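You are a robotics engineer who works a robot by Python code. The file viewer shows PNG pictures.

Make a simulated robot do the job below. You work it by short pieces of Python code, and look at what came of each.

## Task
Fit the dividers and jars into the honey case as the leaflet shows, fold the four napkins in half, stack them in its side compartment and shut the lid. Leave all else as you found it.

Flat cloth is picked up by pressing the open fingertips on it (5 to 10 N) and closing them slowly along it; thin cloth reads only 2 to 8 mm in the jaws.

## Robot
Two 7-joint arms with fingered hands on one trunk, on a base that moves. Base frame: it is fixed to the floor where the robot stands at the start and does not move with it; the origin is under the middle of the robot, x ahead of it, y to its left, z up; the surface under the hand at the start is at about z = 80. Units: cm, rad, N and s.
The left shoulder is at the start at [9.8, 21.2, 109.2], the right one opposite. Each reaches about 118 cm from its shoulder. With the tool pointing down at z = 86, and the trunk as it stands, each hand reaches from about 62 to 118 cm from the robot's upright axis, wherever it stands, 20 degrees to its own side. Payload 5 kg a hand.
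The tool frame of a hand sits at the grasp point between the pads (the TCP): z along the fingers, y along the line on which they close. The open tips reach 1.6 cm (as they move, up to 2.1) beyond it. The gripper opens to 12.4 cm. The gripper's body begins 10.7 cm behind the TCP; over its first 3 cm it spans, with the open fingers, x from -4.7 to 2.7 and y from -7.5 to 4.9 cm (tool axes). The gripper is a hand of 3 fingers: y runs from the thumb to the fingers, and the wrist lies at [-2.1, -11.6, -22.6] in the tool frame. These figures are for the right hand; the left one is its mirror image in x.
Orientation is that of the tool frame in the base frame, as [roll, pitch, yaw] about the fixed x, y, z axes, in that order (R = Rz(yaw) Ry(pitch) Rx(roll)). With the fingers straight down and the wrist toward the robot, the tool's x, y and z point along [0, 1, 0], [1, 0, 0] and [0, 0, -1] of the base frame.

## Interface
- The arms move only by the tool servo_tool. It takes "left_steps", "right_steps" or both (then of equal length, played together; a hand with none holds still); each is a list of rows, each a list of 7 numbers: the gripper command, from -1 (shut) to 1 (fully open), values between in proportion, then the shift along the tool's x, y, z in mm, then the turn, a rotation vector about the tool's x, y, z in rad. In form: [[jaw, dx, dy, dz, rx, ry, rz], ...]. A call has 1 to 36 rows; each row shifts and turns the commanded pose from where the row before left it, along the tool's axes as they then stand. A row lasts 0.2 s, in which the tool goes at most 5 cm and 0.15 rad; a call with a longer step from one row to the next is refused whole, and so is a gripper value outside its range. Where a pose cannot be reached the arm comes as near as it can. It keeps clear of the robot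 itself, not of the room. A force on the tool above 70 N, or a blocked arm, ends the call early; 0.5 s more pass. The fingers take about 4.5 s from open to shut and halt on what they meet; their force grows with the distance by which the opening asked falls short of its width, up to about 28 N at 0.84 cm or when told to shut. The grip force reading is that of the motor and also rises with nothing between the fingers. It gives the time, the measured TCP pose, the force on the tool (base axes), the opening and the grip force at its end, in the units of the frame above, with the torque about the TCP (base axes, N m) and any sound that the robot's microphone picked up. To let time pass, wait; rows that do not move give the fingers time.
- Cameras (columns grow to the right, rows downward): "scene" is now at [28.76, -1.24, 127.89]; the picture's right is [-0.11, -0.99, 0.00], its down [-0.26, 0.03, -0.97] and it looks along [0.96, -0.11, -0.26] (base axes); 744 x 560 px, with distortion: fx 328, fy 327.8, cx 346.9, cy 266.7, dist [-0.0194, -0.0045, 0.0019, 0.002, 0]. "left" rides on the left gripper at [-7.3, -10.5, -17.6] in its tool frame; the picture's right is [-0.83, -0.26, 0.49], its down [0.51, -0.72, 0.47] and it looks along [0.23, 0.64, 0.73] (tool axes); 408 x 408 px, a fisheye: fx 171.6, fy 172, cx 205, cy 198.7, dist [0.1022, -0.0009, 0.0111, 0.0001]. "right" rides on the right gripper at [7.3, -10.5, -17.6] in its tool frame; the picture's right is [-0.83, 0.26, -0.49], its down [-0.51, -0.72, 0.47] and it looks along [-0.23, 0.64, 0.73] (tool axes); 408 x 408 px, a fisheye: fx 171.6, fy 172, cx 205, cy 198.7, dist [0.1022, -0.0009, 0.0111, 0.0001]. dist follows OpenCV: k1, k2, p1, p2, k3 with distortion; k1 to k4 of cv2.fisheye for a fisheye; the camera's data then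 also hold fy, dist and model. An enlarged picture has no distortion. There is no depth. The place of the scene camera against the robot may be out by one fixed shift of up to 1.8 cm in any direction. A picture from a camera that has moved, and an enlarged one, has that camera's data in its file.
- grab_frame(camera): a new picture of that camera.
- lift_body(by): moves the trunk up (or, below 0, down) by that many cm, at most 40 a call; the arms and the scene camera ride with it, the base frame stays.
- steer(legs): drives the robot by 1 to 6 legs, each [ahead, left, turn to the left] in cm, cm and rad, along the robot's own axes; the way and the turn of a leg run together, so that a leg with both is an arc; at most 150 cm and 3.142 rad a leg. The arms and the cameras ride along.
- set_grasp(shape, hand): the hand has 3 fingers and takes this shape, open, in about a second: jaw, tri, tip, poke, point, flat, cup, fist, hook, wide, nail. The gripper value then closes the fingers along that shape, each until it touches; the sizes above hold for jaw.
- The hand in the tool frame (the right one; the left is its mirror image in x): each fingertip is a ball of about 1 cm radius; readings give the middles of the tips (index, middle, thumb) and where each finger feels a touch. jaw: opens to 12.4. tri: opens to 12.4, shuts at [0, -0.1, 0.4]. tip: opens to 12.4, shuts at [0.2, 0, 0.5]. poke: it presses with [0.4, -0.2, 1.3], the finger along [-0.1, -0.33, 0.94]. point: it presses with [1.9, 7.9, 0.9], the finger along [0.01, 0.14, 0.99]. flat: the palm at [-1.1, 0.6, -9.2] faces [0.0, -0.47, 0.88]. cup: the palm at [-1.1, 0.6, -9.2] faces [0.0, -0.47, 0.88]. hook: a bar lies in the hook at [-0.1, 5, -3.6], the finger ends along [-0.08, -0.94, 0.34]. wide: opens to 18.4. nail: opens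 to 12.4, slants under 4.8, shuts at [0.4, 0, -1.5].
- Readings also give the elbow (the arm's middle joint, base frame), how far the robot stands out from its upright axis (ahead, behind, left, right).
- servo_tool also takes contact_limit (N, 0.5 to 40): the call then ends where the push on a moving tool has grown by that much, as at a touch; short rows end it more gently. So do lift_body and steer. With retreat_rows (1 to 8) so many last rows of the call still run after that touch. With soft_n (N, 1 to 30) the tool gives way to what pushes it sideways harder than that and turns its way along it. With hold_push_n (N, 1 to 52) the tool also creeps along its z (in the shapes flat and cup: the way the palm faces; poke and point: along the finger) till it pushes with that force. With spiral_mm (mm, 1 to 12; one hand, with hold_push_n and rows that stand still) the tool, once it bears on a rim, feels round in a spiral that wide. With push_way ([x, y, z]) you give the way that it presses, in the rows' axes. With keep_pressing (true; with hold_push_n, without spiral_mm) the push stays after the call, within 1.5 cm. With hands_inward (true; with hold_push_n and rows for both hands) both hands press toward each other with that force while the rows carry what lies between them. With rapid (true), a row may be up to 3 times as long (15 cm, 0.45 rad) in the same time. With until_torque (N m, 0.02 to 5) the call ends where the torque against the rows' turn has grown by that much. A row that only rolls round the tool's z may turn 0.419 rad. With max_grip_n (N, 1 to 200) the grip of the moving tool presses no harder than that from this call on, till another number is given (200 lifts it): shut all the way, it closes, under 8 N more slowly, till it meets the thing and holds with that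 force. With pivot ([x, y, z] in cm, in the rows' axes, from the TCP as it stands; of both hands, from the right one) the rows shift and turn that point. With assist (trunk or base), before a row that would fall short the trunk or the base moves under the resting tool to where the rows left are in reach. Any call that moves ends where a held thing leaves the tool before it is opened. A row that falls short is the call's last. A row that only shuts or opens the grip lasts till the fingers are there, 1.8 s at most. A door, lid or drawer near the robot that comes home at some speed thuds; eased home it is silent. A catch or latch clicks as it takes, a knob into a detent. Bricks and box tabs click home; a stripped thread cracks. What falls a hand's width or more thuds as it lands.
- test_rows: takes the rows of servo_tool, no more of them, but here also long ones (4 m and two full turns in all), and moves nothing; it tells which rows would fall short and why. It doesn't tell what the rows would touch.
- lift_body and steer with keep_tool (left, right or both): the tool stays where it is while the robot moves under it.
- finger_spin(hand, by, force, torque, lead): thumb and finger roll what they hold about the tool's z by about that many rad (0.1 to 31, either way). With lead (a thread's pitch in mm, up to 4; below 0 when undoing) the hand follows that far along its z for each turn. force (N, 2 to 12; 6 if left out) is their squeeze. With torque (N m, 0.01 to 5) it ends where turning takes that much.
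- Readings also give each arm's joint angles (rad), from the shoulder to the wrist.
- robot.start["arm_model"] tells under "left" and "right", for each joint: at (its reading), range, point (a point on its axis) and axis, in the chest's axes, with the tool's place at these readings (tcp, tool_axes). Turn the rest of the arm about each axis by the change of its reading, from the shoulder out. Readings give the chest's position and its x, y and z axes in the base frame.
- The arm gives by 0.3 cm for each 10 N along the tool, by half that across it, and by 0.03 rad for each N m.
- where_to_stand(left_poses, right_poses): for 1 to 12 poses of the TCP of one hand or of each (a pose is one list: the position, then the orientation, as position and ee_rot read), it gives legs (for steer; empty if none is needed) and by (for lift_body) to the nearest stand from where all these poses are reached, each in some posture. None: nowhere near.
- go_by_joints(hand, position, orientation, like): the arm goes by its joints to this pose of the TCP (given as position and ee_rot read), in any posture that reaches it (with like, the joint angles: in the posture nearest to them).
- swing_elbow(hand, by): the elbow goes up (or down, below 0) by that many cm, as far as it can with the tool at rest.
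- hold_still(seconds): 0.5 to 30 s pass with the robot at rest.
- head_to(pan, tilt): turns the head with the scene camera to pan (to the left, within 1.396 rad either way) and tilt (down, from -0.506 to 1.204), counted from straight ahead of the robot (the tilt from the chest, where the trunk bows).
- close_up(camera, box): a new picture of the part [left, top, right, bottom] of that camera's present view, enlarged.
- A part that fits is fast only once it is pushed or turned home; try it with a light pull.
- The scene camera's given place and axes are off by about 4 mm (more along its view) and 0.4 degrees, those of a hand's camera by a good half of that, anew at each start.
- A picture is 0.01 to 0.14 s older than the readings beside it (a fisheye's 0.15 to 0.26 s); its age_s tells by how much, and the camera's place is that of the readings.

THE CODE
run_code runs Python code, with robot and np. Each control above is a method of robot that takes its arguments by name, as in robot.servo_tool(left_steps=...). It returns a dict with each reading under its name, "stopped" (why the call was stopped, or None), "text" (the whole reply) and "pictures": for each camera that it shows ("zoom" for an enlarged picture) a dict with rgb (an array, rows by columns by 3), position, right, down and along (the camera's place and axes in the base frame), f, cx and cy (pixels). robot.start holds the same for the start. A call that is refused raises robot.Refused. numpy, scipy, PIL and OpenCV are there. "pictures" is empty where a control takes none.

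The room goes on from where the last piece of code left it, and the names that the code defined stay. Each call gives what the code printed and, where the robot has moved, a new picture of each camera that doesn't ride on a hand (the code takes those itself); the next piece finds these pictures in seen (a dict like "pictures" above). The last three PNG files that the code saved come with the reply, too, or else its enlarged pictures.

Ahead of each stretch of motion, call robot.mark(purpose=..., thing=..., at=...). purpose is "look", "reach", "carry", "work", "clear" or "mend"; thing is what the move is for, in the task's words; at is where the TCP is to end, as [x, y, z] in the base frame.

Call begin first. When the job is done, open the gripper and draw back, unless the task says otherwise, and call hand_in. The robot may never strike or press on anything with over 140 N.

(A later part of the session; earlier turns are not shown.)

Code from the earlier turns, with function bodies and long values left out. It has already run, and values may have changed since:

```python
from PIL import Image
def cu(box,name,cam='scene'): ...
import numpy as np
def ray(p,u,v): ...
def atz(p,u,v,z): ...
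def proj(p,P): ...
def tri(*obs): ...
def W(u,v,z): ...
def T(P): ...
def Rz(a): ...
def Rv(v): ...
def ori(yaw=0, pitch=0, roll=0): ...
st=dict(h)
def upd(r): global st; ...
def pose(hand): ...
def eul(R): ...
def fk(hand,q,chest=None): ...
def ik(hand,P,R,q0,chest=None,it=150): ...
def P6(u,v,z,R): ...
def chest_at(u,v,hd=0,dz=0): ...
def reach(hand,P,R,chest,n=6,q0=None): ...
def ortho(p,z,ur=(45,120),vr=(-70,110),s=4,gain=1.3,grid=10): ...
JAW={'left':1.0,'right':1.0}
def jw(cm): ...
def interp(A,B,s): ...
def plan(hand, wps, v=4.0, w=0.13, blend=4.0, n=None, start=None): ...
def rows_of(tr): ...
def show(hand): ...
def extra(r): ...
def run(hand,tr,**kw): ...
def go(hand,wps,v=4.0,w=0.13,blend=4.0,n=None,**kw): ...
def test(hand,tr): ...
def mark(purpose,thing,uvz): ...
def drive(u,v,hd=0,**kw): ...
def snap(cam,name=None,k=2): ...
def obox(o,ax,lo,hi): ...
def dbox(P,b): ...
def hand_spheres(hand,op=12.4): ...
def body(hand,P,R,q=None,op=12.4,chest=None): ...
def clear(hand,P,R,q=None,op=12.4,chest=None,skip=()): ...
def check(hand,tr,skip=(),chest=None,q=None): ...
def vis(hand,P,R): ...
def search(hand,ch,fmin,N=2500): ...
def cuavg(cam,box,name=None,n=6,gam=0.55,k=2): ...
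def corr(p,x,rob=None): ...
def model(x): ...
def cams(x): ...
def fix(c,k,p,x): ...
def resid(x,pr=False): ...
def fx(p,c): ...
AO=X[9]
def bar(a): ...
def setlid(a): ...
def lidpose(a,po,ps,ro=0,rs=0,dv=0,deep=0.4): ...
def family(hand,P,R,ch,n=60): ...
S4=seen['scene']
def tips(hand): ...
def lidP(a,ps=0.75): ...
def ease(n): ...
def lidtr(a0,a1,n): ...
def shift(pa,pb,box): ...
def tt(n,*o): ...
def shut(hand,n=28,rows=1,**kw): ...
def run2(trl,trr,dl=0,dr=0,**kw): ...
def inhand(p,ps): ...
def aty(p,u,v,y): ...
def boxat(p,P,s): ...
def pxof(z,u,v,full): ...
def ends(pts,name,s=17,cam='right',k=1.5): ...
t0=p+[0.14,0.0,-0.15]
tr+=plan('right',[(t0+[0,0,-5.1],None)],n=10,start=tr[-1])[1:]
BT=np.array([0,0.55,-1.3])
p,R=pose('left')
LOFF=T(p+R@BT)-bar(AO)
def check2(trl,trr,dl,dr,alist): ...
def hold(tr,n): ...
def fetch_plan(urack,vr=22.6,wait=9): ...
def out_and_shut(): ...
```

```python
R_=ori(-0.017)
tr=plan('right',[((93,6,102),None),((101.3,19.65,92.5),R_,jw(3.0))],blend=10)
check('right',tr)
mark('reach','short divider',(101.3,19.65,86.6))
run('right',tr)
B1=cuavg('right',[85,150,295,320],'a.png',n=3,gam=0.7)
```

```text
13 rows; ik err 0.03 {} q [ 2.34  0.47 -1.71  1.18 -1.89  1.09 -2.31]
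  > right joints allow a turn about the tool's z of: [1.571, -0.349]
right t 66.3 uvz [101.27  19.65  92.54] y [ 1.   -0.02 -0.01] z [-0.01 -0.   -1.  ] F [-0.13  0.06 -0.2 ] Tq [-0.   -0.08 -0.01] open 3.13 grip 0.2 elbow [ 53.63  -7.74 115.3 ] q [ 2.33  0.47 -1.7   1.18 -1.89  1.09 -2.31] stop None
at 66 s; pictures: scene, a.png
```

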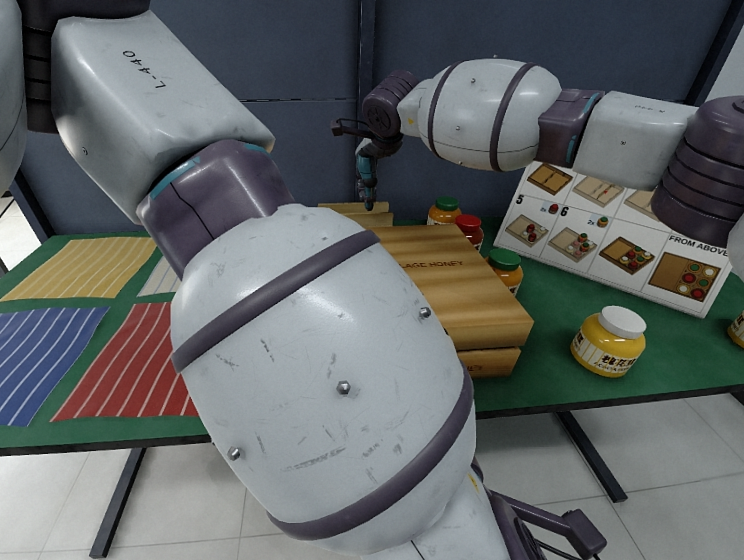

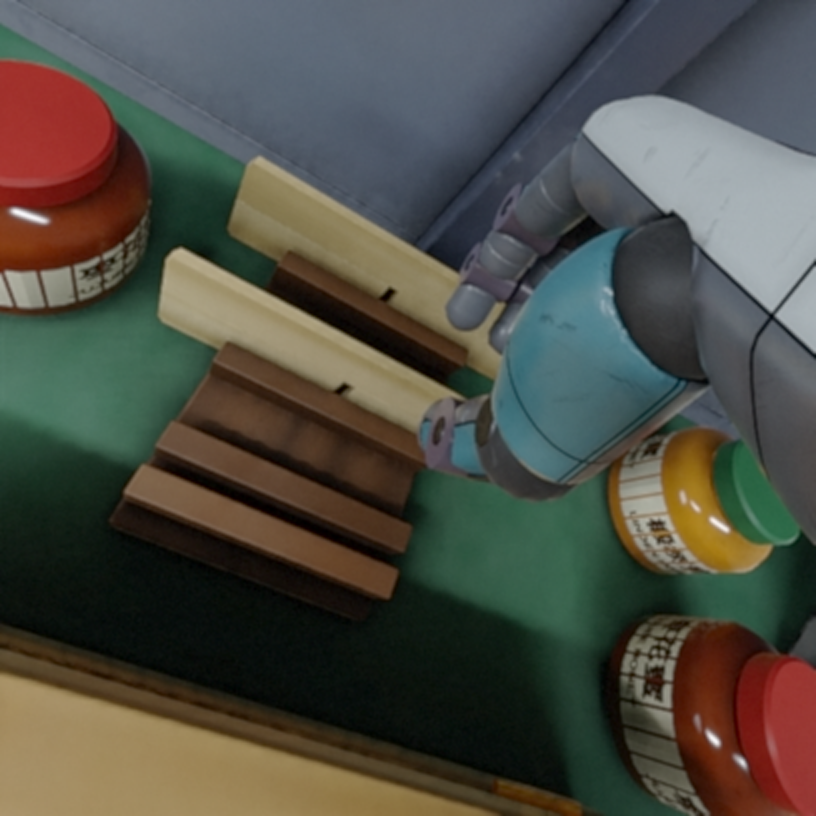

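```python
b1=fx(B1,'r')
a=T(atz(b1,180,252,88.5)); b=T(atz(b1,452,397,88.5)); print(a,b,T(atz(b1,258,159,88.5)),T(atz(b1,455,275,88.5)))
um=b[0]+(a[0]-b[0])*(19.65-b[1])/(a[1]-b[1]); print(um)
assert abs(um-101.3)<0.6
go('right',[((um,19.65,86.6),ori(-0.017),jw(2.2))],v=2.0,contact_limit=6)
shut('right',24)
p=T(pose('right')[0]); mark('carry','short divider',p+[0,0,12.5])
if st.get('right_touch') and abs(st['right_wrist_force'][0])<8: go('right',[(p+[0,0,12.5],None)],v=2.5)
B4=cuavg('right',[85,150,295,320],'a.png',n=3,gam=0.7)
B5=cuavg('scene',[300,140,430,235],'b.png',n=1,gam=0.7,k=1)
```

```text
[101.44  31.84  88.5 ] [101.17  18.9   88.5 ] [107.46  31.81  88.5 ] [107.33  20.75  88.5 ]
101.18642676195928
  > right joints allow a turn about the tool's z of: [1.571, -0.349]
right t 69.0 uvz [101.22  19.66  86.54] y [ 1.   -0.02  0.  ] z [ 0.    0.01 -1.  ] F [-0.04  0.09  0.1 ] Tq [-0.01  0.01 -0.02] open 2.24 grip 0.1 elbow [ 53.71  -8.24 112.39] q [ 2.27  0.48 -1.72  1.2  -1.95  1.02 -2.25] stop None
  > left_mean force: [1.22, -0.39, -2.42]
  > right_mean force: [0.91, -0.29, 0.24]
  > right_touch: [[0.89, 0.08, 0.56], [-1.48, 0.06, 0.39], [0.08, -0.38, 0.22]]
  > right joints allow a turn about the tool's z of: [1.571, -0.349]
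right t 70.7 uvz [101.26  19.66  86.49] y [ 1.   -0.02  0.  ] z [ 0.    0.01 -1.  ] F [ 2.1  -0.14  0.2 ] Tq [ 0.02 -0.02 -0.03] open 0.2 grip 23.7 elbow [ 53.71  -8.24 112.39] q [ 2.27  0.48 -1.72  1.2  -1.95  1.02 -2.25] stop None
[[0.88, 0.79, 0.47], [-1.49, 0.9, 0.39], [-0.01, -1.15, 0.29]]
  > right_touch: [[0.8, 0.1, 0.51], [-1.55, 0.14, 0.35], [0.02, -0.48, 0.29]]
  > right joints allow a turn about the tool's z of: [1.396, -0.349]
right t 72.7 uvz [101.24  19.73  99.06] y [ 1.   -0.02  0.  ] z [ 0.    0.01 -1.  ] F [ 0.15  0.17 -0.8 ] Tq [-0.03 -0.   -0.01] open 0.2 grip 23.9 elbow [ 53.23  -7.56 117.82] q [ 2.39  0.47 -1.66  1.16 -1.85  1.16 -2.35] stop None
at 73 s; pictures: scene, a.png, b.png
```

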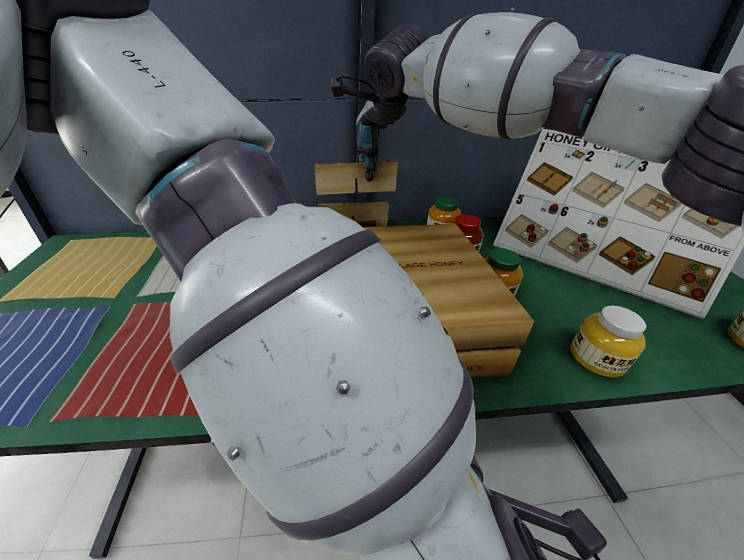

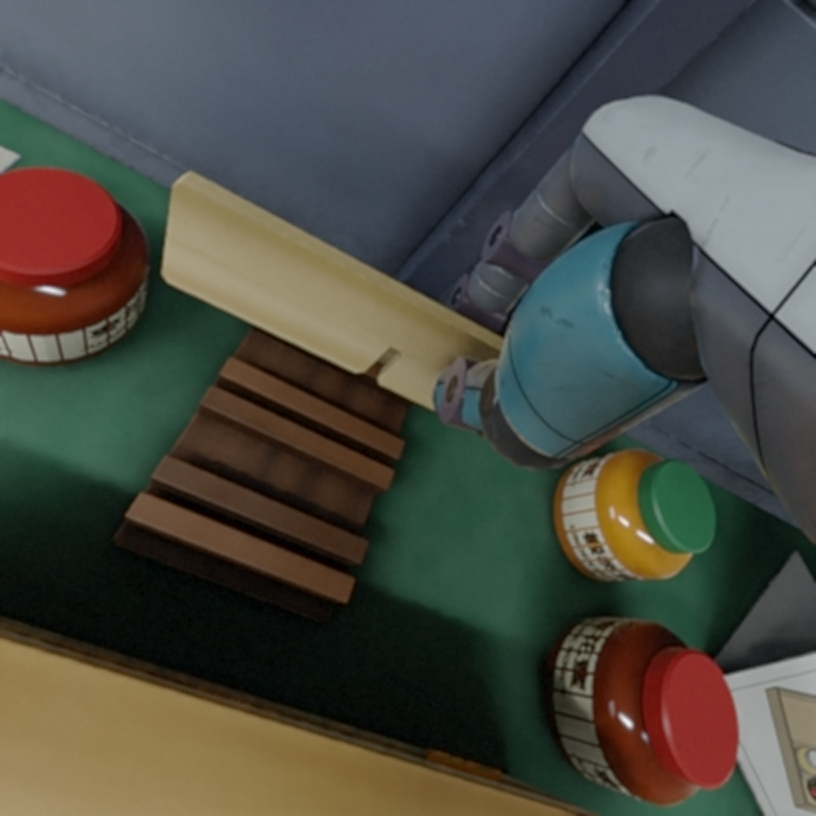

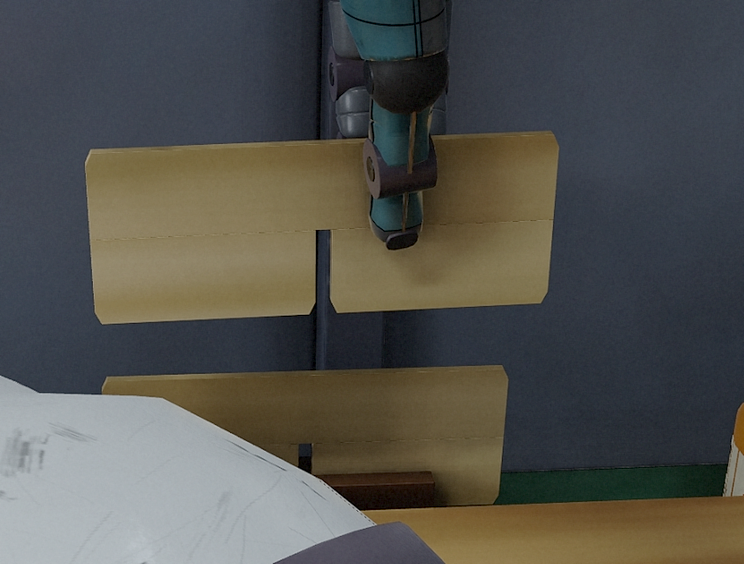

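```python
PB5=(fx(B5,'s'),fx(B4,'r'),pose('right'))
b5,b4=inhand(PB5[0],PB5[2]),inhand(PB5[1],PB5[2])
print('hand',[aty(b4,u,v,-0.45) for u,v in[(173,186),(162,276),(168,285),(389,347),(401,353)]])
print('scene',[aty(b5,u,v,-0.45) for u,v in[(85,163),(96,315),(103,323),(323,230),(542,303),(547,293),(558,146)]])
def out_and_open():
    trr=plan('right',[((88,2,101.5),ori(-0.05)),((78,-16,101),ori(-0.15))],blend=8)
    trl=lidtr(0.035,AO-0.005,19); al=[0.035]+list(0.035+(AO-0.04)*ease(19)); dl=len(trr)-5
    check2(trl,trr,dl,0,al)
    mark('work','lid',T(trl[-1][0]))
    run2(trl,trr,dl=dl); setlid(AO); print(st['left_fingertips'])
    s=snap('scene')
    for n,b in dict(FL=(250,350,300,400),FR=(480,330,530,385),BL=(265,225,300,290),lidTL=(255,80,290,120)).items():
        try: print(n,shift(S4,s,b))
        except: print(n,'?')
out_and_open()
G1=cuavg('scene',[340,235,500,375],'a.png',n=2,gam=0.6,k=1)
```

```text
hand [array([12.6 , -0.45, -0.71]), array([12.57, -0.45,  5.94]), array([12.28, -0.45,  6.48]), array([ 3.3 , -0.45,  1.99]), array([ 2.75, -0.45,  1.95])]
scene [array([12.12, -0.45, -1.53]), array([11.95, -0.45,  4.78]), array([11.68, -0.45,  5.14]), array([ 2.66, -0.45,  1.32]), array([-6.62, -0.45,  4.6 ]), array([-6.79, -0.45,  4.16]), array([-6.62, -0.45, -1.98])]
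lid [13. 12. 11. 10.  9.  8.  8.  9.  9. 11. 13. 15. 17. 17. 15. 13. 11. 10. 10. 10. 10. 11. 13. 16. 18. 18. 19. 20. 21.] leaf 16.5 arms 15.9
  > left_touch: [[-0.82, 1.05, -0.41], [1.17, 0.8, -0.28], [-0.03, 0.58, -0.26]]
  > right_touch: [[1.18, -0.11, 0.42], [-1.6, 0.22, 0.57], [0.23, -0.37, 0.32]]
  > left joints allow a turn about the tool's z of: [1.047, -0.698]
  > right joints allow a turn about the tool's z of: [2.793, -0.349]
left t 78.7 uvz [ 99.56  21.06 116.79] y [ 1.   -0.    0.09] z [ 0.09  0.   -1.  ] F [-1.06 -0.31 -8.  ] Tq [0.05 0.12 0.05] open 0.07 grip 16.1 elbow [ 54.75  52.11 126.  ] q [ 2.55  0.06 -1.54  0.85  1.28 -1.33  0.82] stop None
right t 78.7 uvz [ 78.14 -16.04 101.08] y [ 0.99 -0.15 -0.  ] z [-0. -0. -1.] F [ 0.02  0.22 -0.7 ] Tq [-0.03 -0.02 -0.03] open 0.1 grip 23.6 elbow [ 26.64 -33.92 114.9 ] q [ 2.55  1.26 -1.69  1.76 -1.83  1.25 -2.47] stop None
[[-0.88, 1.16, 0.38], [1.49, 0.9, 0.35], [0.0, 0.08, 0.1]]
FL [ 3.45 -2.67]
FR [ 2.99 -0.81]
BL [ 3.21 -1.28]
lidTL [ 3.41 -1.13]
at 79 s; pictures: scene, a.png
```

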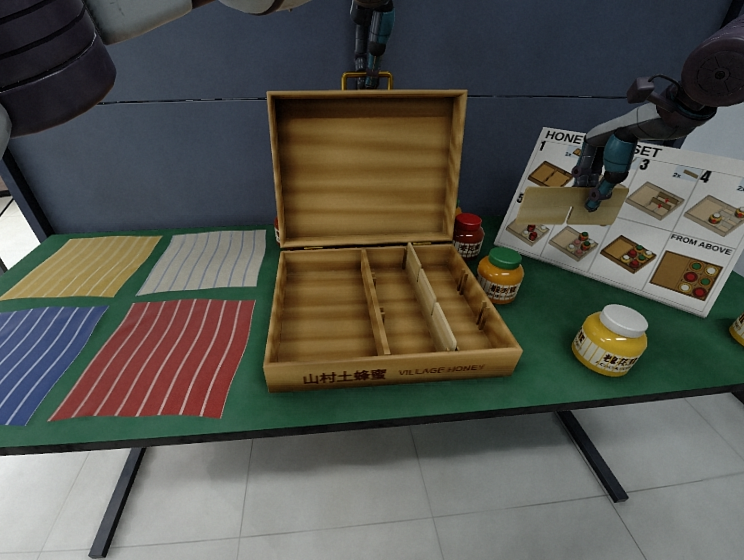

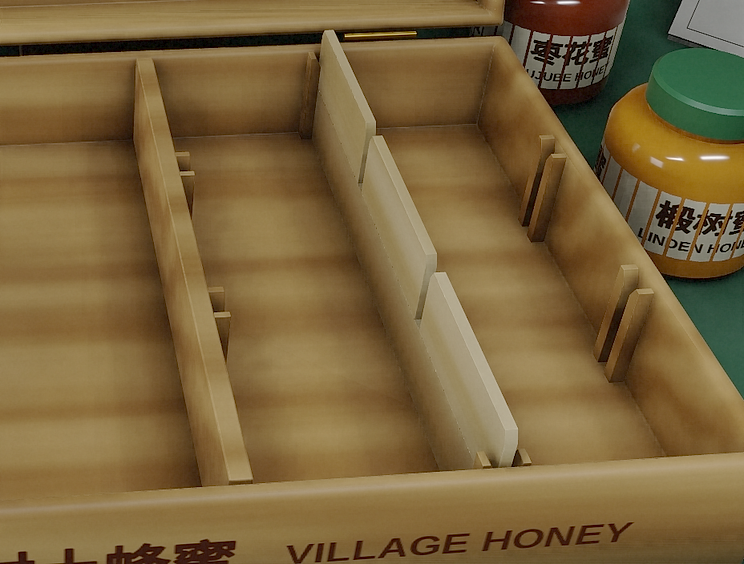

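```python
g1=fx(G1,'s')
gR=T(atz(g1,552.5,146,86.05)); gL=T(atz(g1,184,163,86.05)); print(gR,gL,T(atz(g1,638,278,86.05)),T(atz(g1,219,300,86.05)))
print('long top',[T(atz(g1,u,v,87.8)) for u,v in[(329,31),(374,129),(432,262),(511,428)]])
yaw=-np.arctan2((gL-gR)[0],(gL-gR)[1]); c=(gL+gR)/2; print(yaw,c)
LOFF=LOFF+[0,0,-0.3]
tgt=(c[0]+0.2,c[1]-2.7,94.2)
trr=plan('right',[((c[0],4,99.5),None),(tgt,ori(yaw))],blend=5,v=3.5)
trl=plan('left',[(T(pose('left')[0])+[0.05,0,-0.35],None)],n=2)
mark('carry','short divider',tgt)
run2(trl,trr)
H1=cuavg('scene',[355,200,505,330],'a.png',n=1,gam=0.65,k=1)
H2=cuavg('right',[85,150,295,320],'b.png',n=3,gam=0.7)
```

```text
[78.4   2.99 86.05] [78.56 21.41 86.05] [68.64  3.01 86.05] [68.84 21.45 86.05]
long top [array([87.27, 12.26, 87.8 ]), array([78.18, 12.33, 87.8 ]), array([68.51, 12.54, 87.8 ]), array([59.34, 12.5 , 87.8 ])]
-0.009054173236545615 [78.48 12.2  86.05]
  > right_touch: [[0.39, 0.17, 0.5], [-1.53, -0.14, 0.28], [-0.02, -0.48, 0.29]]
  > left joints allow a turn about the tool's z of: [1.047, -0.698]
  > right joints allow a turn about the tool's z of: [5.236, -0.524]
left t 81.2 uvz [ 99.65  21.07 116.67] y [ 1.   -0.    0.09] z [ 0.09  0.   -1.  ] F [ 0.89  0.46 -2.3 ] Tq [-0.01  0.09  0.02] open 0.1 grip 16.1 elbow [ 54.8   52.24 125.9 ] q [ 2.55  0.06 -1.55  0.85  1.28 -1.32  0.82] stop None
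right t 81.2 uvz [78.58  9.5  94.3 ] y [ 1.   -0.01  0.  ] z [ 0.  0. -1.] F [ 0.13 -0.06 -0.6 ] Tq [-0.01 -0.   -0.01] open 0.0 grip 23.8 elbow [ 38.8 -26.9 116. ] q [ 2.44  0.97 -1.71  1.95 -1.98  1.23 -2.07] stop None
at 81 s; pictures: scene, a.png, b.png
```

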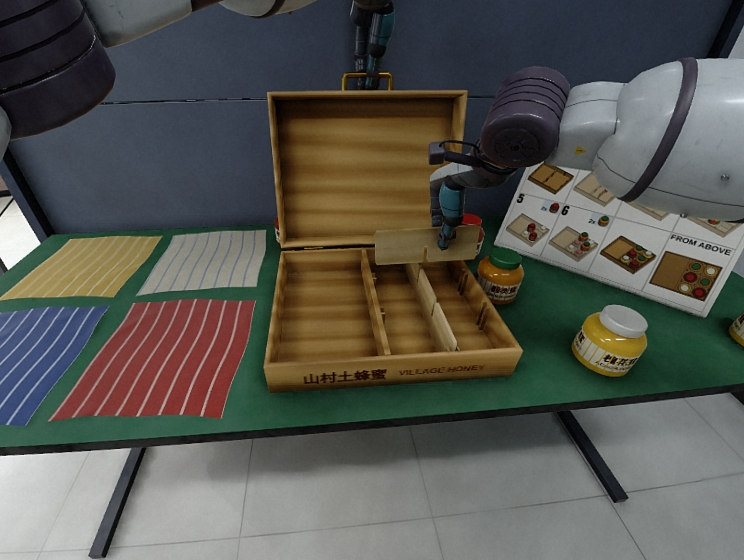

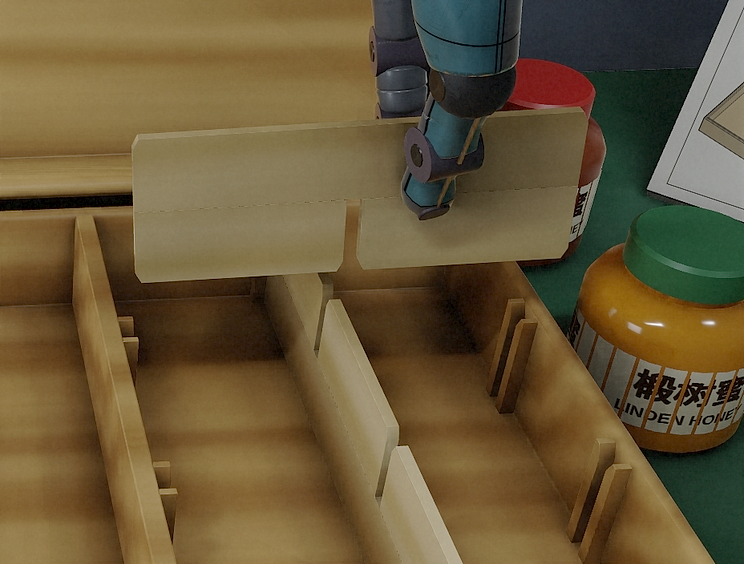

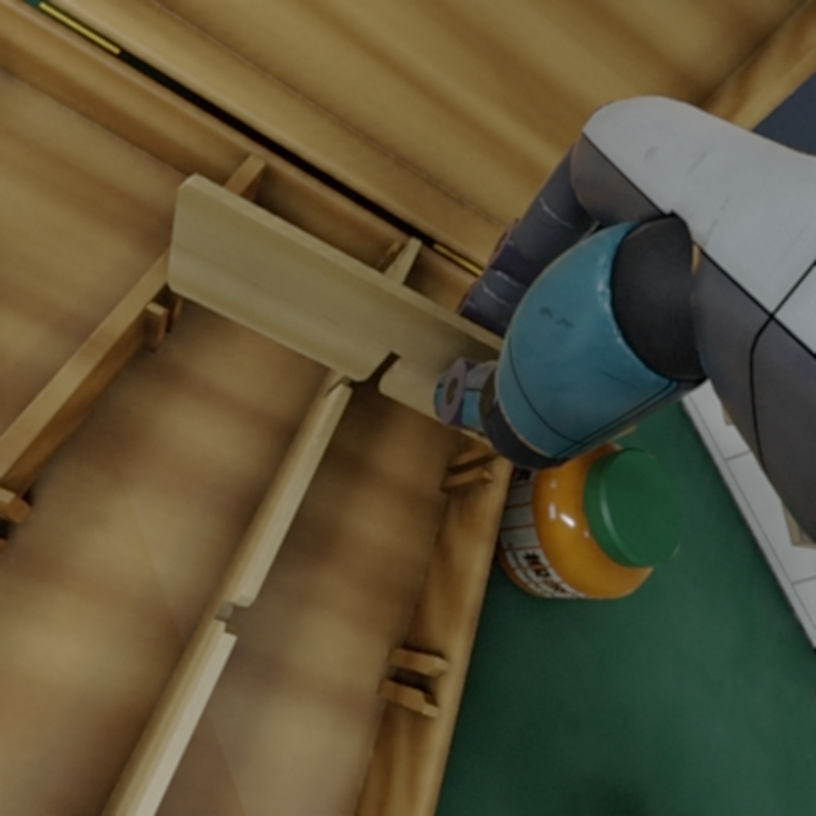

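```python
Rr=snap('right'); Ll=snap('left'); print(proj(Ll,[W(78.5,12,90)]))
pl=pxof(H2,170,300,Rr); pn=pxof(H2,358,378,Rr); pr=pxof(H2,470,455,Rr)
f1,f2=ends([pl,pn],'a.png',s=15)
F3=cuavg('scene',[368,245,488,305],'b.png',n=2,gam=0.6,k=1)
c=proj(Ll,[W(78.5,12,90)])[0]
F5=cuavg('left',[c[0]-50,min(c[1]-50,307),c[0]+50,min(c[1]+50,407)],'c.png',n=4,gam=0.6)
```

```text
[[341.25 349.1 ]]
at 81 s; pictures: a.png, b.png, c.png
```

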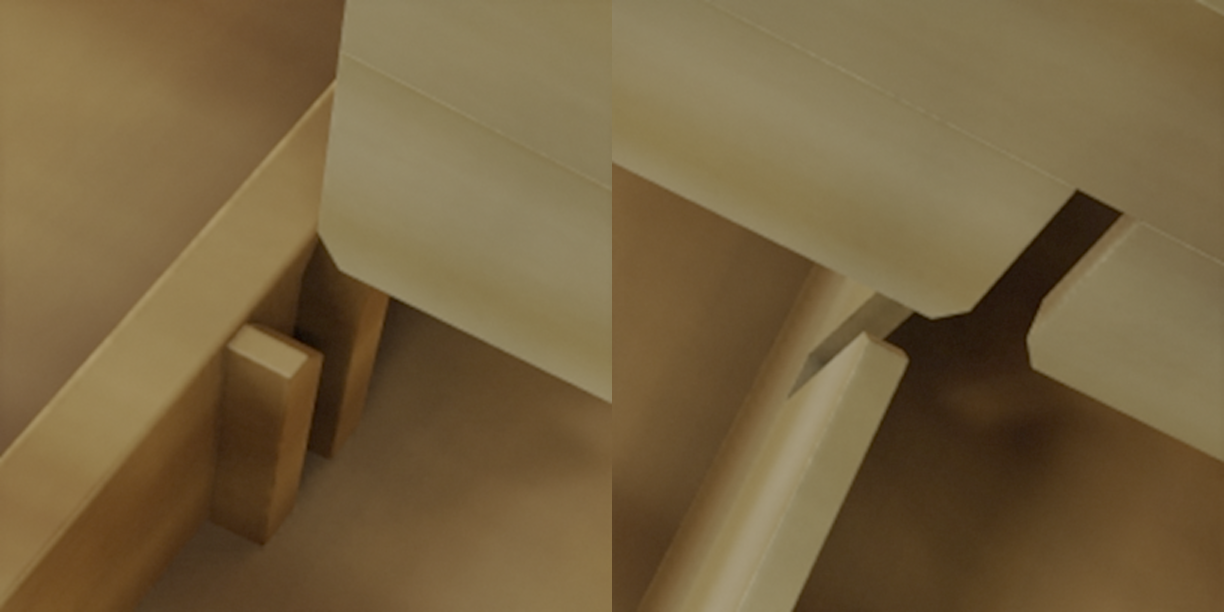

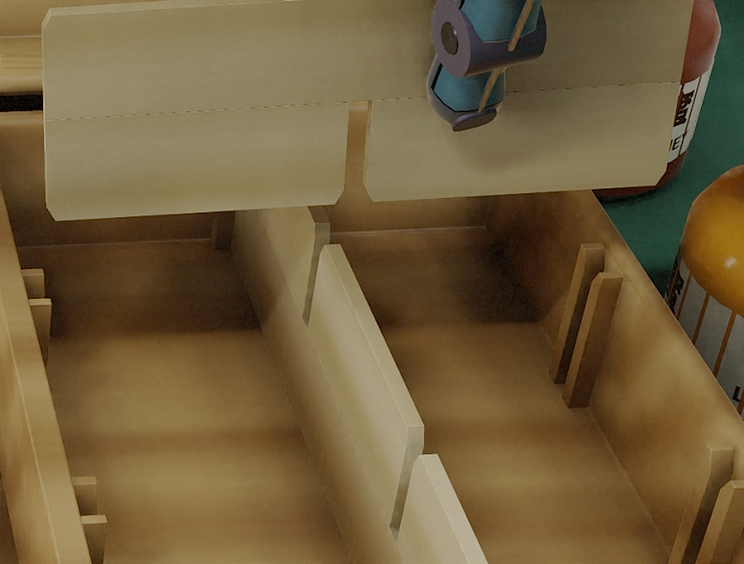

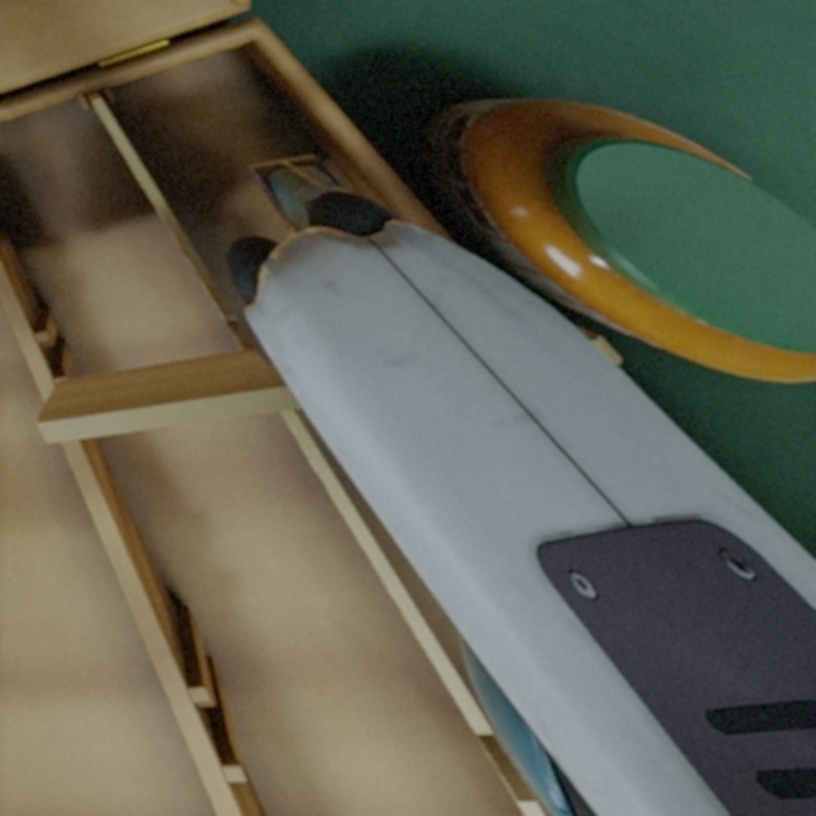

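```python
f3=fx(F3,'s'); f5=fx(F5,'l'); h1=fx(H1,'s'); h2=fx(H2,'r')
a=tt('P left up',(f3,47,207),(f1,318,231)); b=tt('P left low',(f3,55,220),(f1,338,268)); tt('P left seam',(f3,45,121),(f1,340,53))
n1=tt('notch l low',(f3,337,204),(f2,319,319)); n2=tt('notch r low',(f3,371,201),(f2,420,367)); tt('notch top l',(f3,349,102),(f2,464,189))
l1=tt('long l',(f3,327,245),(f2,252,334)); l2=tt('long r',(f3,340,244),(f2,294,353))
g=tt('guide',(f3,51,303.5),(f1,290,378)); tt('guide',(f3,51,298),(f1,308,354))
tt('top left',(h1,137,137),(h2,187,180),(f5,48,440)); tt('top right rear',(h1,581,107),(f5,604,337))
print('long notch far',T(atz(f3,316,207,l1[2])),T(atz(f3,327,245,l1[2])),'rear guide',T(atz(f3,43,268,g[2])),T(atz(f3,51,303.5,g[2])))
print('right guides',T(atz(f3,582,244,g[2])),T(atz(f3,601,277,g[2])),'plate right',T(atz(f3,657,186,(n2[2]*2-b[2]))))
```

```text
P left up [77.51 21.41 89.86] [0.05, 0.05]
P left low [77.47 21.15 89.4 ] [0.06, 0.06]
P left seam [77.69 21.56 92.78] [0.0, 0.0]
notch l low [77.42 12.67 89.53] [0.23, 0.23]
notch r low [77.47 11.55 89.52] [0.19, 0.19]
notch top l [77.64 12.65 93.02] [0.15, 0.15]
long l [77.58 12.85 87.92] [0.37, 0.37]
long r [77.63 12.38 87.88] [0.33, 0.33]
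guide [77.38 21.28 86.4 ] [0.24, 0.24]
guide [77.66 21.26 86.42] [0.27, 0.27]
top left [78.48 21.7  95.84] [0.25, 0.24, 0.29]
top right rear [78.5   3.17 96.47] [0.44, 0.44]
long notch far [79.49 12.29 87.92] [77.44 12.51 87.92] rear guide [79.03 21.05 86.4 ] [77.18 21.1  86.4 ]
right guides [78.85  3.49 86.4 ] [77.07  3.56 86.4 ] plate right [77.31  2.4  89.64]
at 81 s; pictures: none, as the robot has not moved
```

```python
p=T(pose('right')[0]); R_=ori(-0.009,0.05,0.018); t0=p+[0.34,0.42,-0.8]
mark('carry','short divider',t0+[0,0,-8])
tr=plan('right',[(t0,R_)],n=3); tr+=plan('right',[(t0+[0,0,-8.4],None)],n=16,start=tr[-1])[1:]
run('right',tr,contact_limit=7)
H1=cuavg('scene',[355,215,505,345],'a.png',n=1,gam=0.65,k=1)
H2=cuavg('right',[85,150,295,320],'b.png',n=3,gam=0.7)
```

```text
> right_touch: [[1.15, -0.07, 0.48], [-1.52, 0.06, 0.46], [-0.02, -0.51, 0.4]]
  > right joints allow a turn about the tool's z of: [5.411, -0.698]
  > stopped in row 11 (right hand): the force on the tool changed by as much as was asked; the commanded pose now lies on the row's line, as far along as the tool got
right t 84.1 uvz [78.97  9.69 90.31] y [ 1.   -0.01  0.05] z [ 0.05  0.01 -1.  ] F [ 0.28 -5.37  1.2 ] Tq [-0.04 -0.04 -0.14] open 0.0 grip 24.1 elbow [ 38.64 -27.27 114.21] q [ 2.39  0.99 -1.74  1.98 -2.1   1.16 -2.  ] stop stopped in row 11 (right hand): the force on the tool changed by as much as was asked; the commanded pose now lies on the row's line, as far along as the tool got
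at 84 s; pictures: scene, a.png, b.png
```

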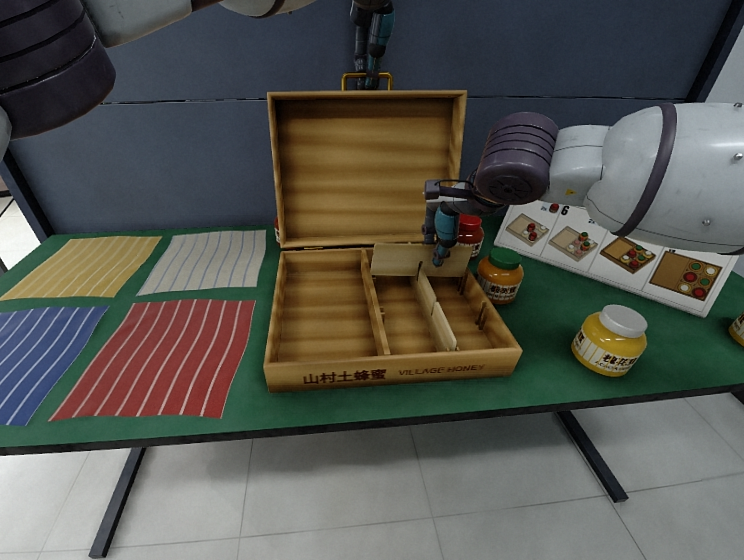

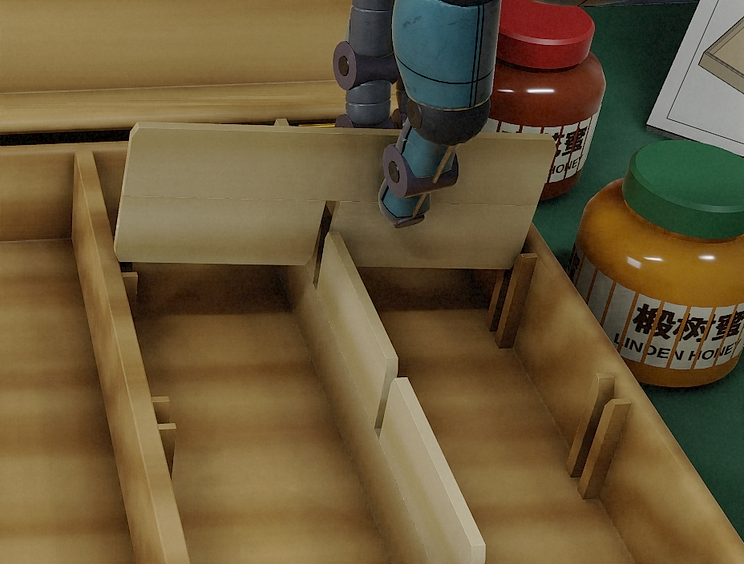

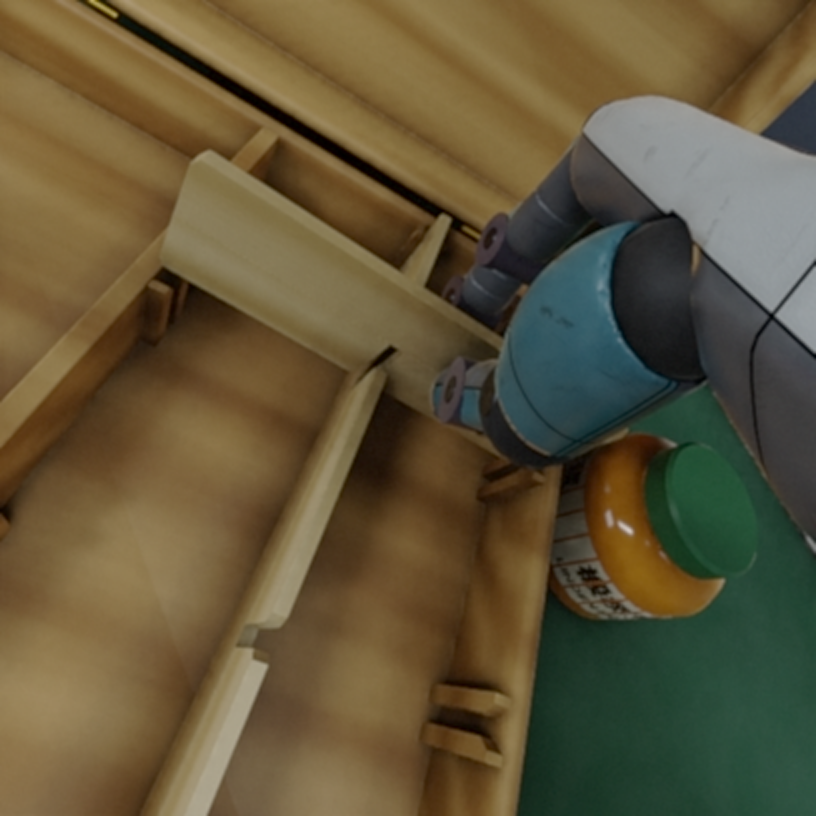

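```python
pl=pxof(H2,168,280,Rr); pn=pxof(H2,368,368,Rr)
f1,f2=ends([pl,pn],'a.png',s=15)
F3=cuavg('scene',[360,255,420,300],'b.png',n=2,gam=0.6,k=1)
F5=cuavg('left',[300,315,370,385],'c.png',n=4,gam=0.6)
```

```text
at 84 s; pictures: a.png, b.png, c.png
```

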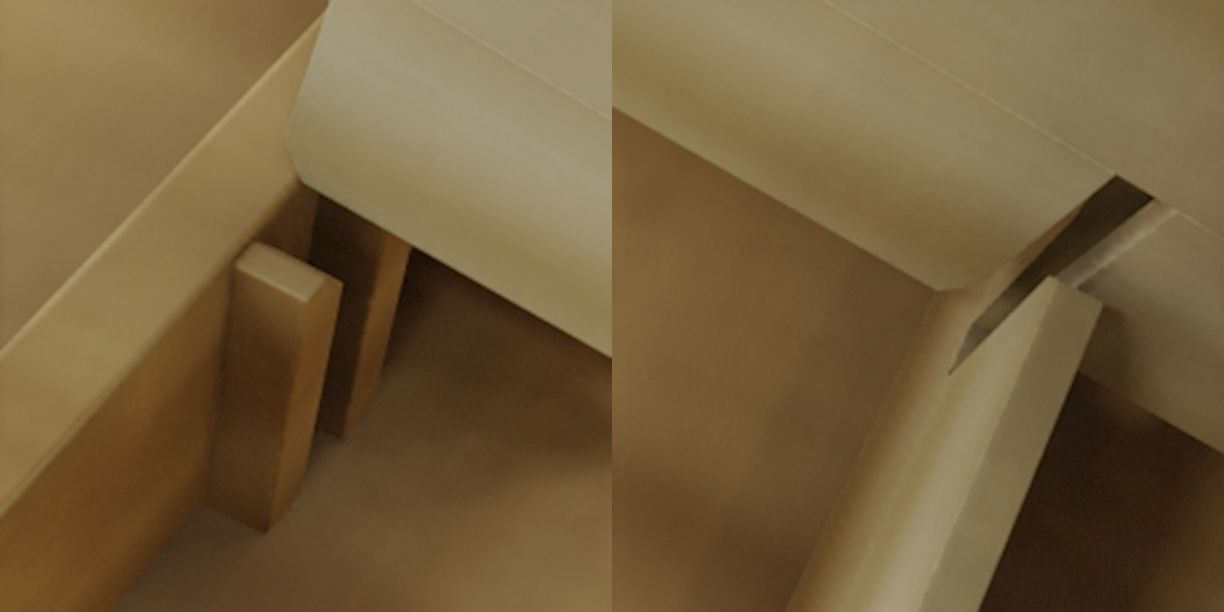

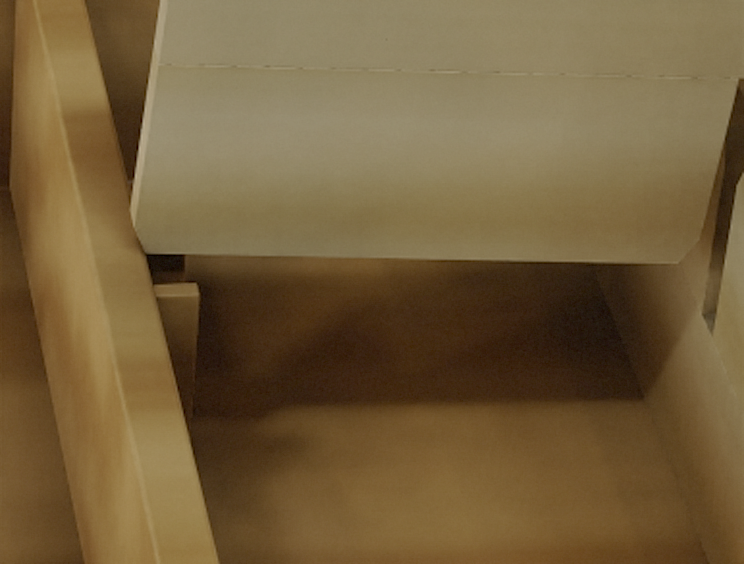

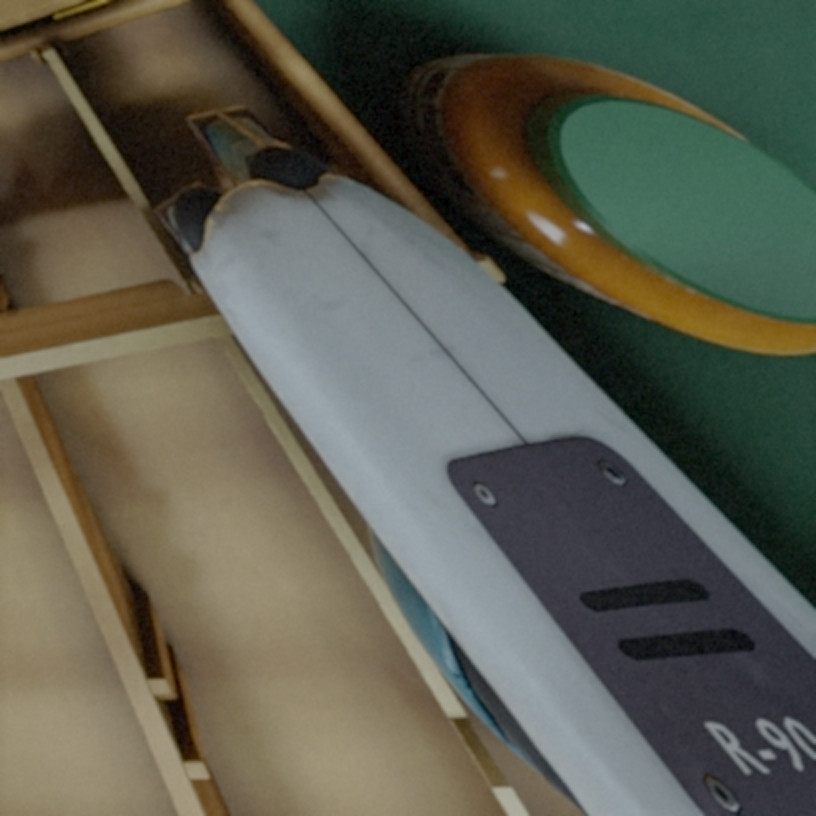

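```python
def atu(p,x,y,u):
    o,d=ray(p,x,y); o,d=T(o),T(d); return o+d*(u-o[0])/d[0]
h1=fx(H1,'s'); f3=fx(F3,'s')
for uu in(78.25,):
    a,b=atu(f3,143,254,uu),atu(f3,679,264,uu); c=atu(h1,510,269,uu); print(a,b,c,(a[2]-b[2])/(a[1]-b[1]),(a[2]-c[2])/(a[1]-c[1]))
    print('left up',atu(f3,135,224,uu),'seam',atu(f3,158,66,uu),'notch top',atu(h1,327,201,uu),atu(h1,338,201,uu),'right seam',atu(h1,537,206,uu),'left seam',atu(h1,122,197,uu))
print('partition edge',[T(atz(f3,x,y,86.1)) for x,y in[(82,0),(154,284),(218,563)]],'long',T(atz(h1,335,232,87.8)),'right wall',T(atz(h1,537,254,86.05)))
```

```text
[78.25 21.82 86.4 ] [78.25 13.16 85.65] [78.25  3.34 84.81] 0.08724794151260361 0.08612751226293763
left up [78.25 21.97 87.  ] seam [78.25 21.76 89.96] notch top [78.25 12.63 89.18] [78.25 12.12 89.16] right seam [78.25  2.84 88.34] left seam [78.25 21.82 89.93]
partition edge [array([85.95, 21.68, 86.1 ]), array([77.86, 21.69, 86.1 ]), array([71.27, 21.79, 86.1 ])] long [77.79 12.2  87.8 ] right wall [77.68  2.55 86.05]
at 84 s; pictures: none, as the robot has not moved
```

```python
P_,R0_=pose('right'); p=T(P_); R_=R0_@Rv([0,-0.105,0]); t0=p+[0.0,-0.35,0.95]
mark('mend','short divider',t0+[0,0,-6])
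tr=plan('right',[(t0,R_)],n=3); run('right',tr)
H1=cuavg('scene',[355,215,505,345],'a.png',n=1,gam=0.65,k=1)
```

```text
> right_touch: [[1.1, -0.1, 0.46], [-1.53, 0.24, 0.49], [0.11, -0.4, 0.36]]
  > right joints allow a turn about the tool's z of: [5.411, -0.698]
right t 85.0 uvz [78.98  9.76 91.23] y [ 1.   -0.01  0.05] z [ 0.05 -0.09 -1.  ] F [ 0.88  3.24 -1.  ] Tq [ 0.15 -0.03 -0.05] open 0.0 grip 24.1 elbow [ 39.98 -26.09 115.31] q [ 2.41  0.95 -1.75  1.98 -2.12  1.25 -2.02] stop None
at 85 s; pictures: scene, a.png
```

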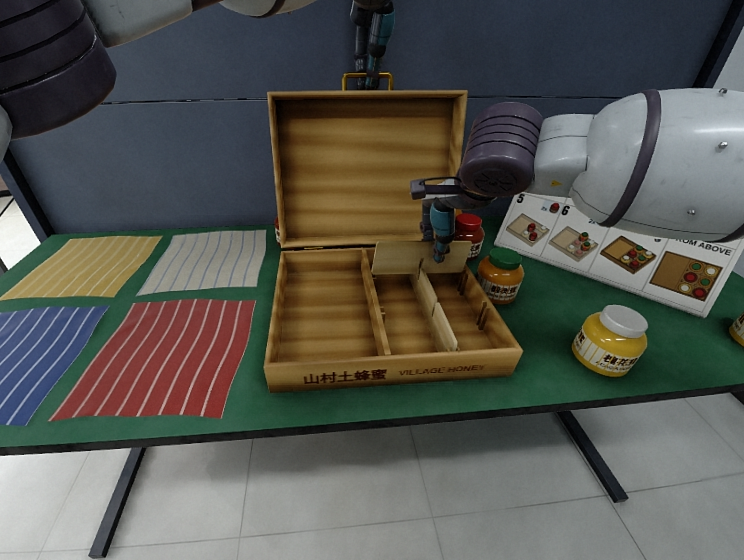

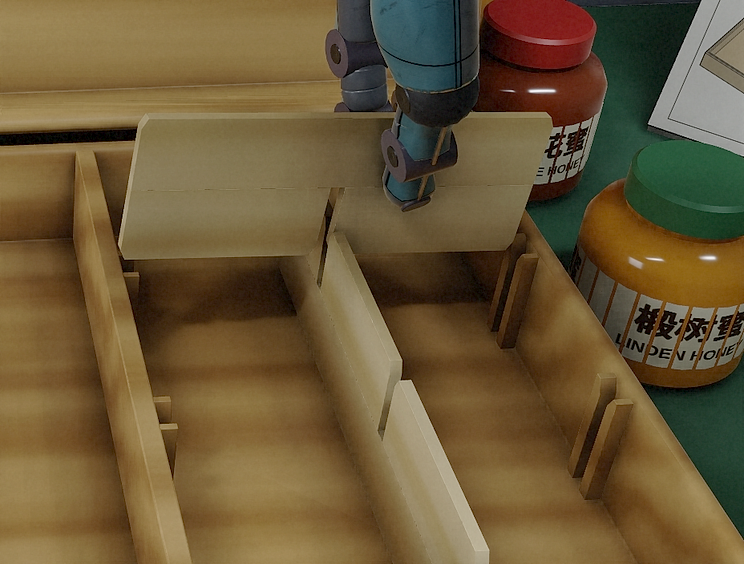

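```python
h1=fx(H1,'s')
a,c=atu(h1,125,258,78.2),atu(h1,508,250,78.2); print(a,c,(a[2]-c[2])/(a[1]-c[1]))
print('notch top',atu(h1,332,187,78.25),atu(h1,344,187,78.25),'right seam',atu(h1,533,184,78.25),'left seam',atu(h1,130,190,78.25),'top',atu(h1,146,116,78.3),atu(h1,549,116,78.3))
print('long',T(atz(h1,339,233,87.8)),T(atz(h1,406,381,87.8)))
H2=cuavg('right',[85,150,295,320],'b.png',n=3,gam=0.7)
F3=cuavg('scene',[360,255,420,300],'c.png',n=2,gam=0.6,k=1)
f1,f2=ends([pl,pn],'a.png',s=15)
```

```text
[78.2  21.59 86.64] [78.2   3.78 85.97] 0.03728955829484324
notch top [78.25 12.58 89.92] [78.25 12.03 89.89] right seam [78.25  3.38 89.57] left seam [78.25 21.55 90.27] top [78.3  21.07 93.94] [78.3   3.44 93.06]
long [77.7  12.12 87.8 ] [67.85 12.27 87.8 ]
at 85 s; pictures: b.png, c.png, a.png
```

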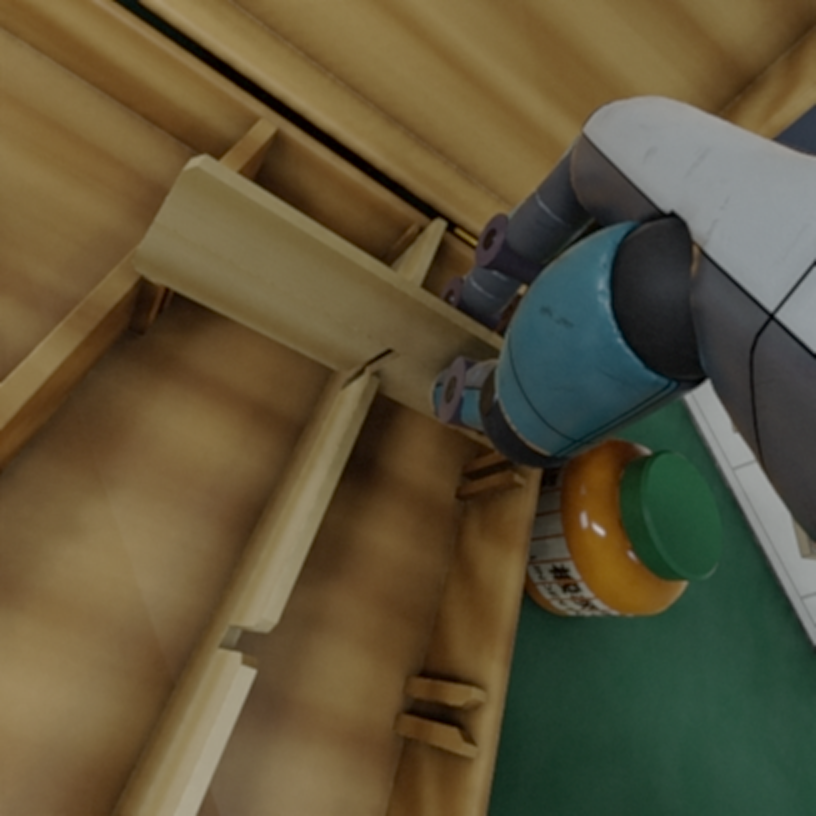

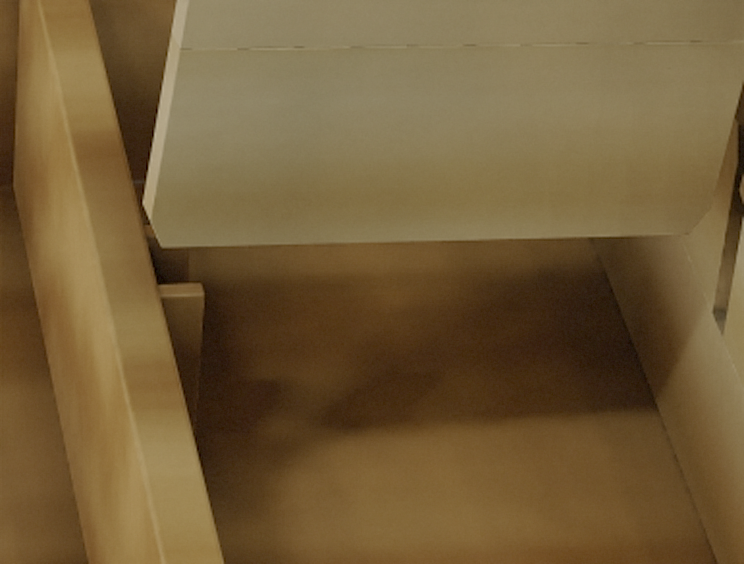

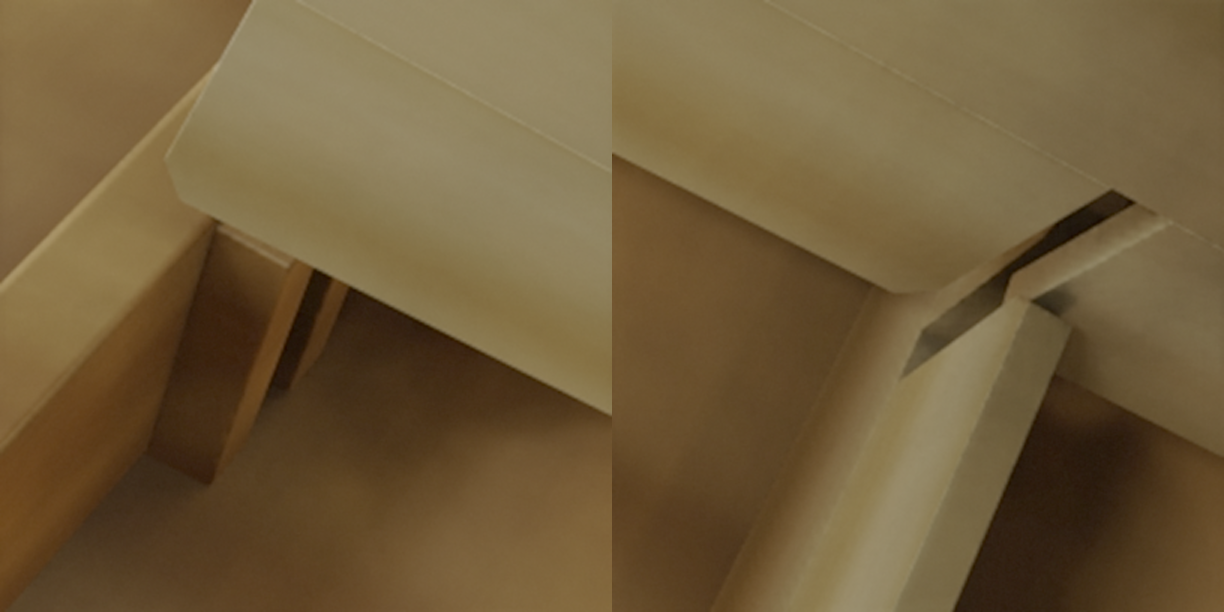

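```python
f3=fx(F3,'s')
a=tt('P left low',(f3,163,247),(f1,181,200)); tt('P left up',(f3,152,207),(f1,168,158)); b=tt('notch l low',(f3,687,235),(f2,281,292)); g=tt('guide',(f3,204,297),(f1,290,267))
tt('long l',(h1,333,234),(f2,1022-612,298)); tt('notch top l',(h1,332,187),(f2,1112-612,189))
print('yaw',(a-b)[0]/(a-b)[1],'roll',(a-b)[2]/(a-b)[1]); print(st['right_fingertips'])
F5=cuavg('left',[285,305,385,405],'c.png',n=4,gam=0.6); f5=fx(F5,'l')
Image.fromarray(np.hstack([ortho(f5,z,ur=(62,92),vr=(-2,26),s=18,gain=1,grid=2) for z in(86.05,93.5)])).save('a.png')
```

```text
P left low [76.94 21.95 87.59] [0.12, 0.12]
P left up [76.84 22.12 88.39] [0.07, 0.07]
notch l low [77.78 13.56 86.61] [0.2, 0.2]
guide [77.56 21.16 86.12] [0.15, 0.15]
long l [77.83 12.59 87.68] [0.25, 0.25]
notch top l [77.82 12.99 90.23] [0.24, 0.24]
yaw -0.10027374160715025 roll 0.11691214177462038
[[1.21, 0.65, 0.52], [-1.52, 0.9, 0.43], [-0.01, -1.11, 0.35]]
at 85 s; pictures: c.png, a.png
```

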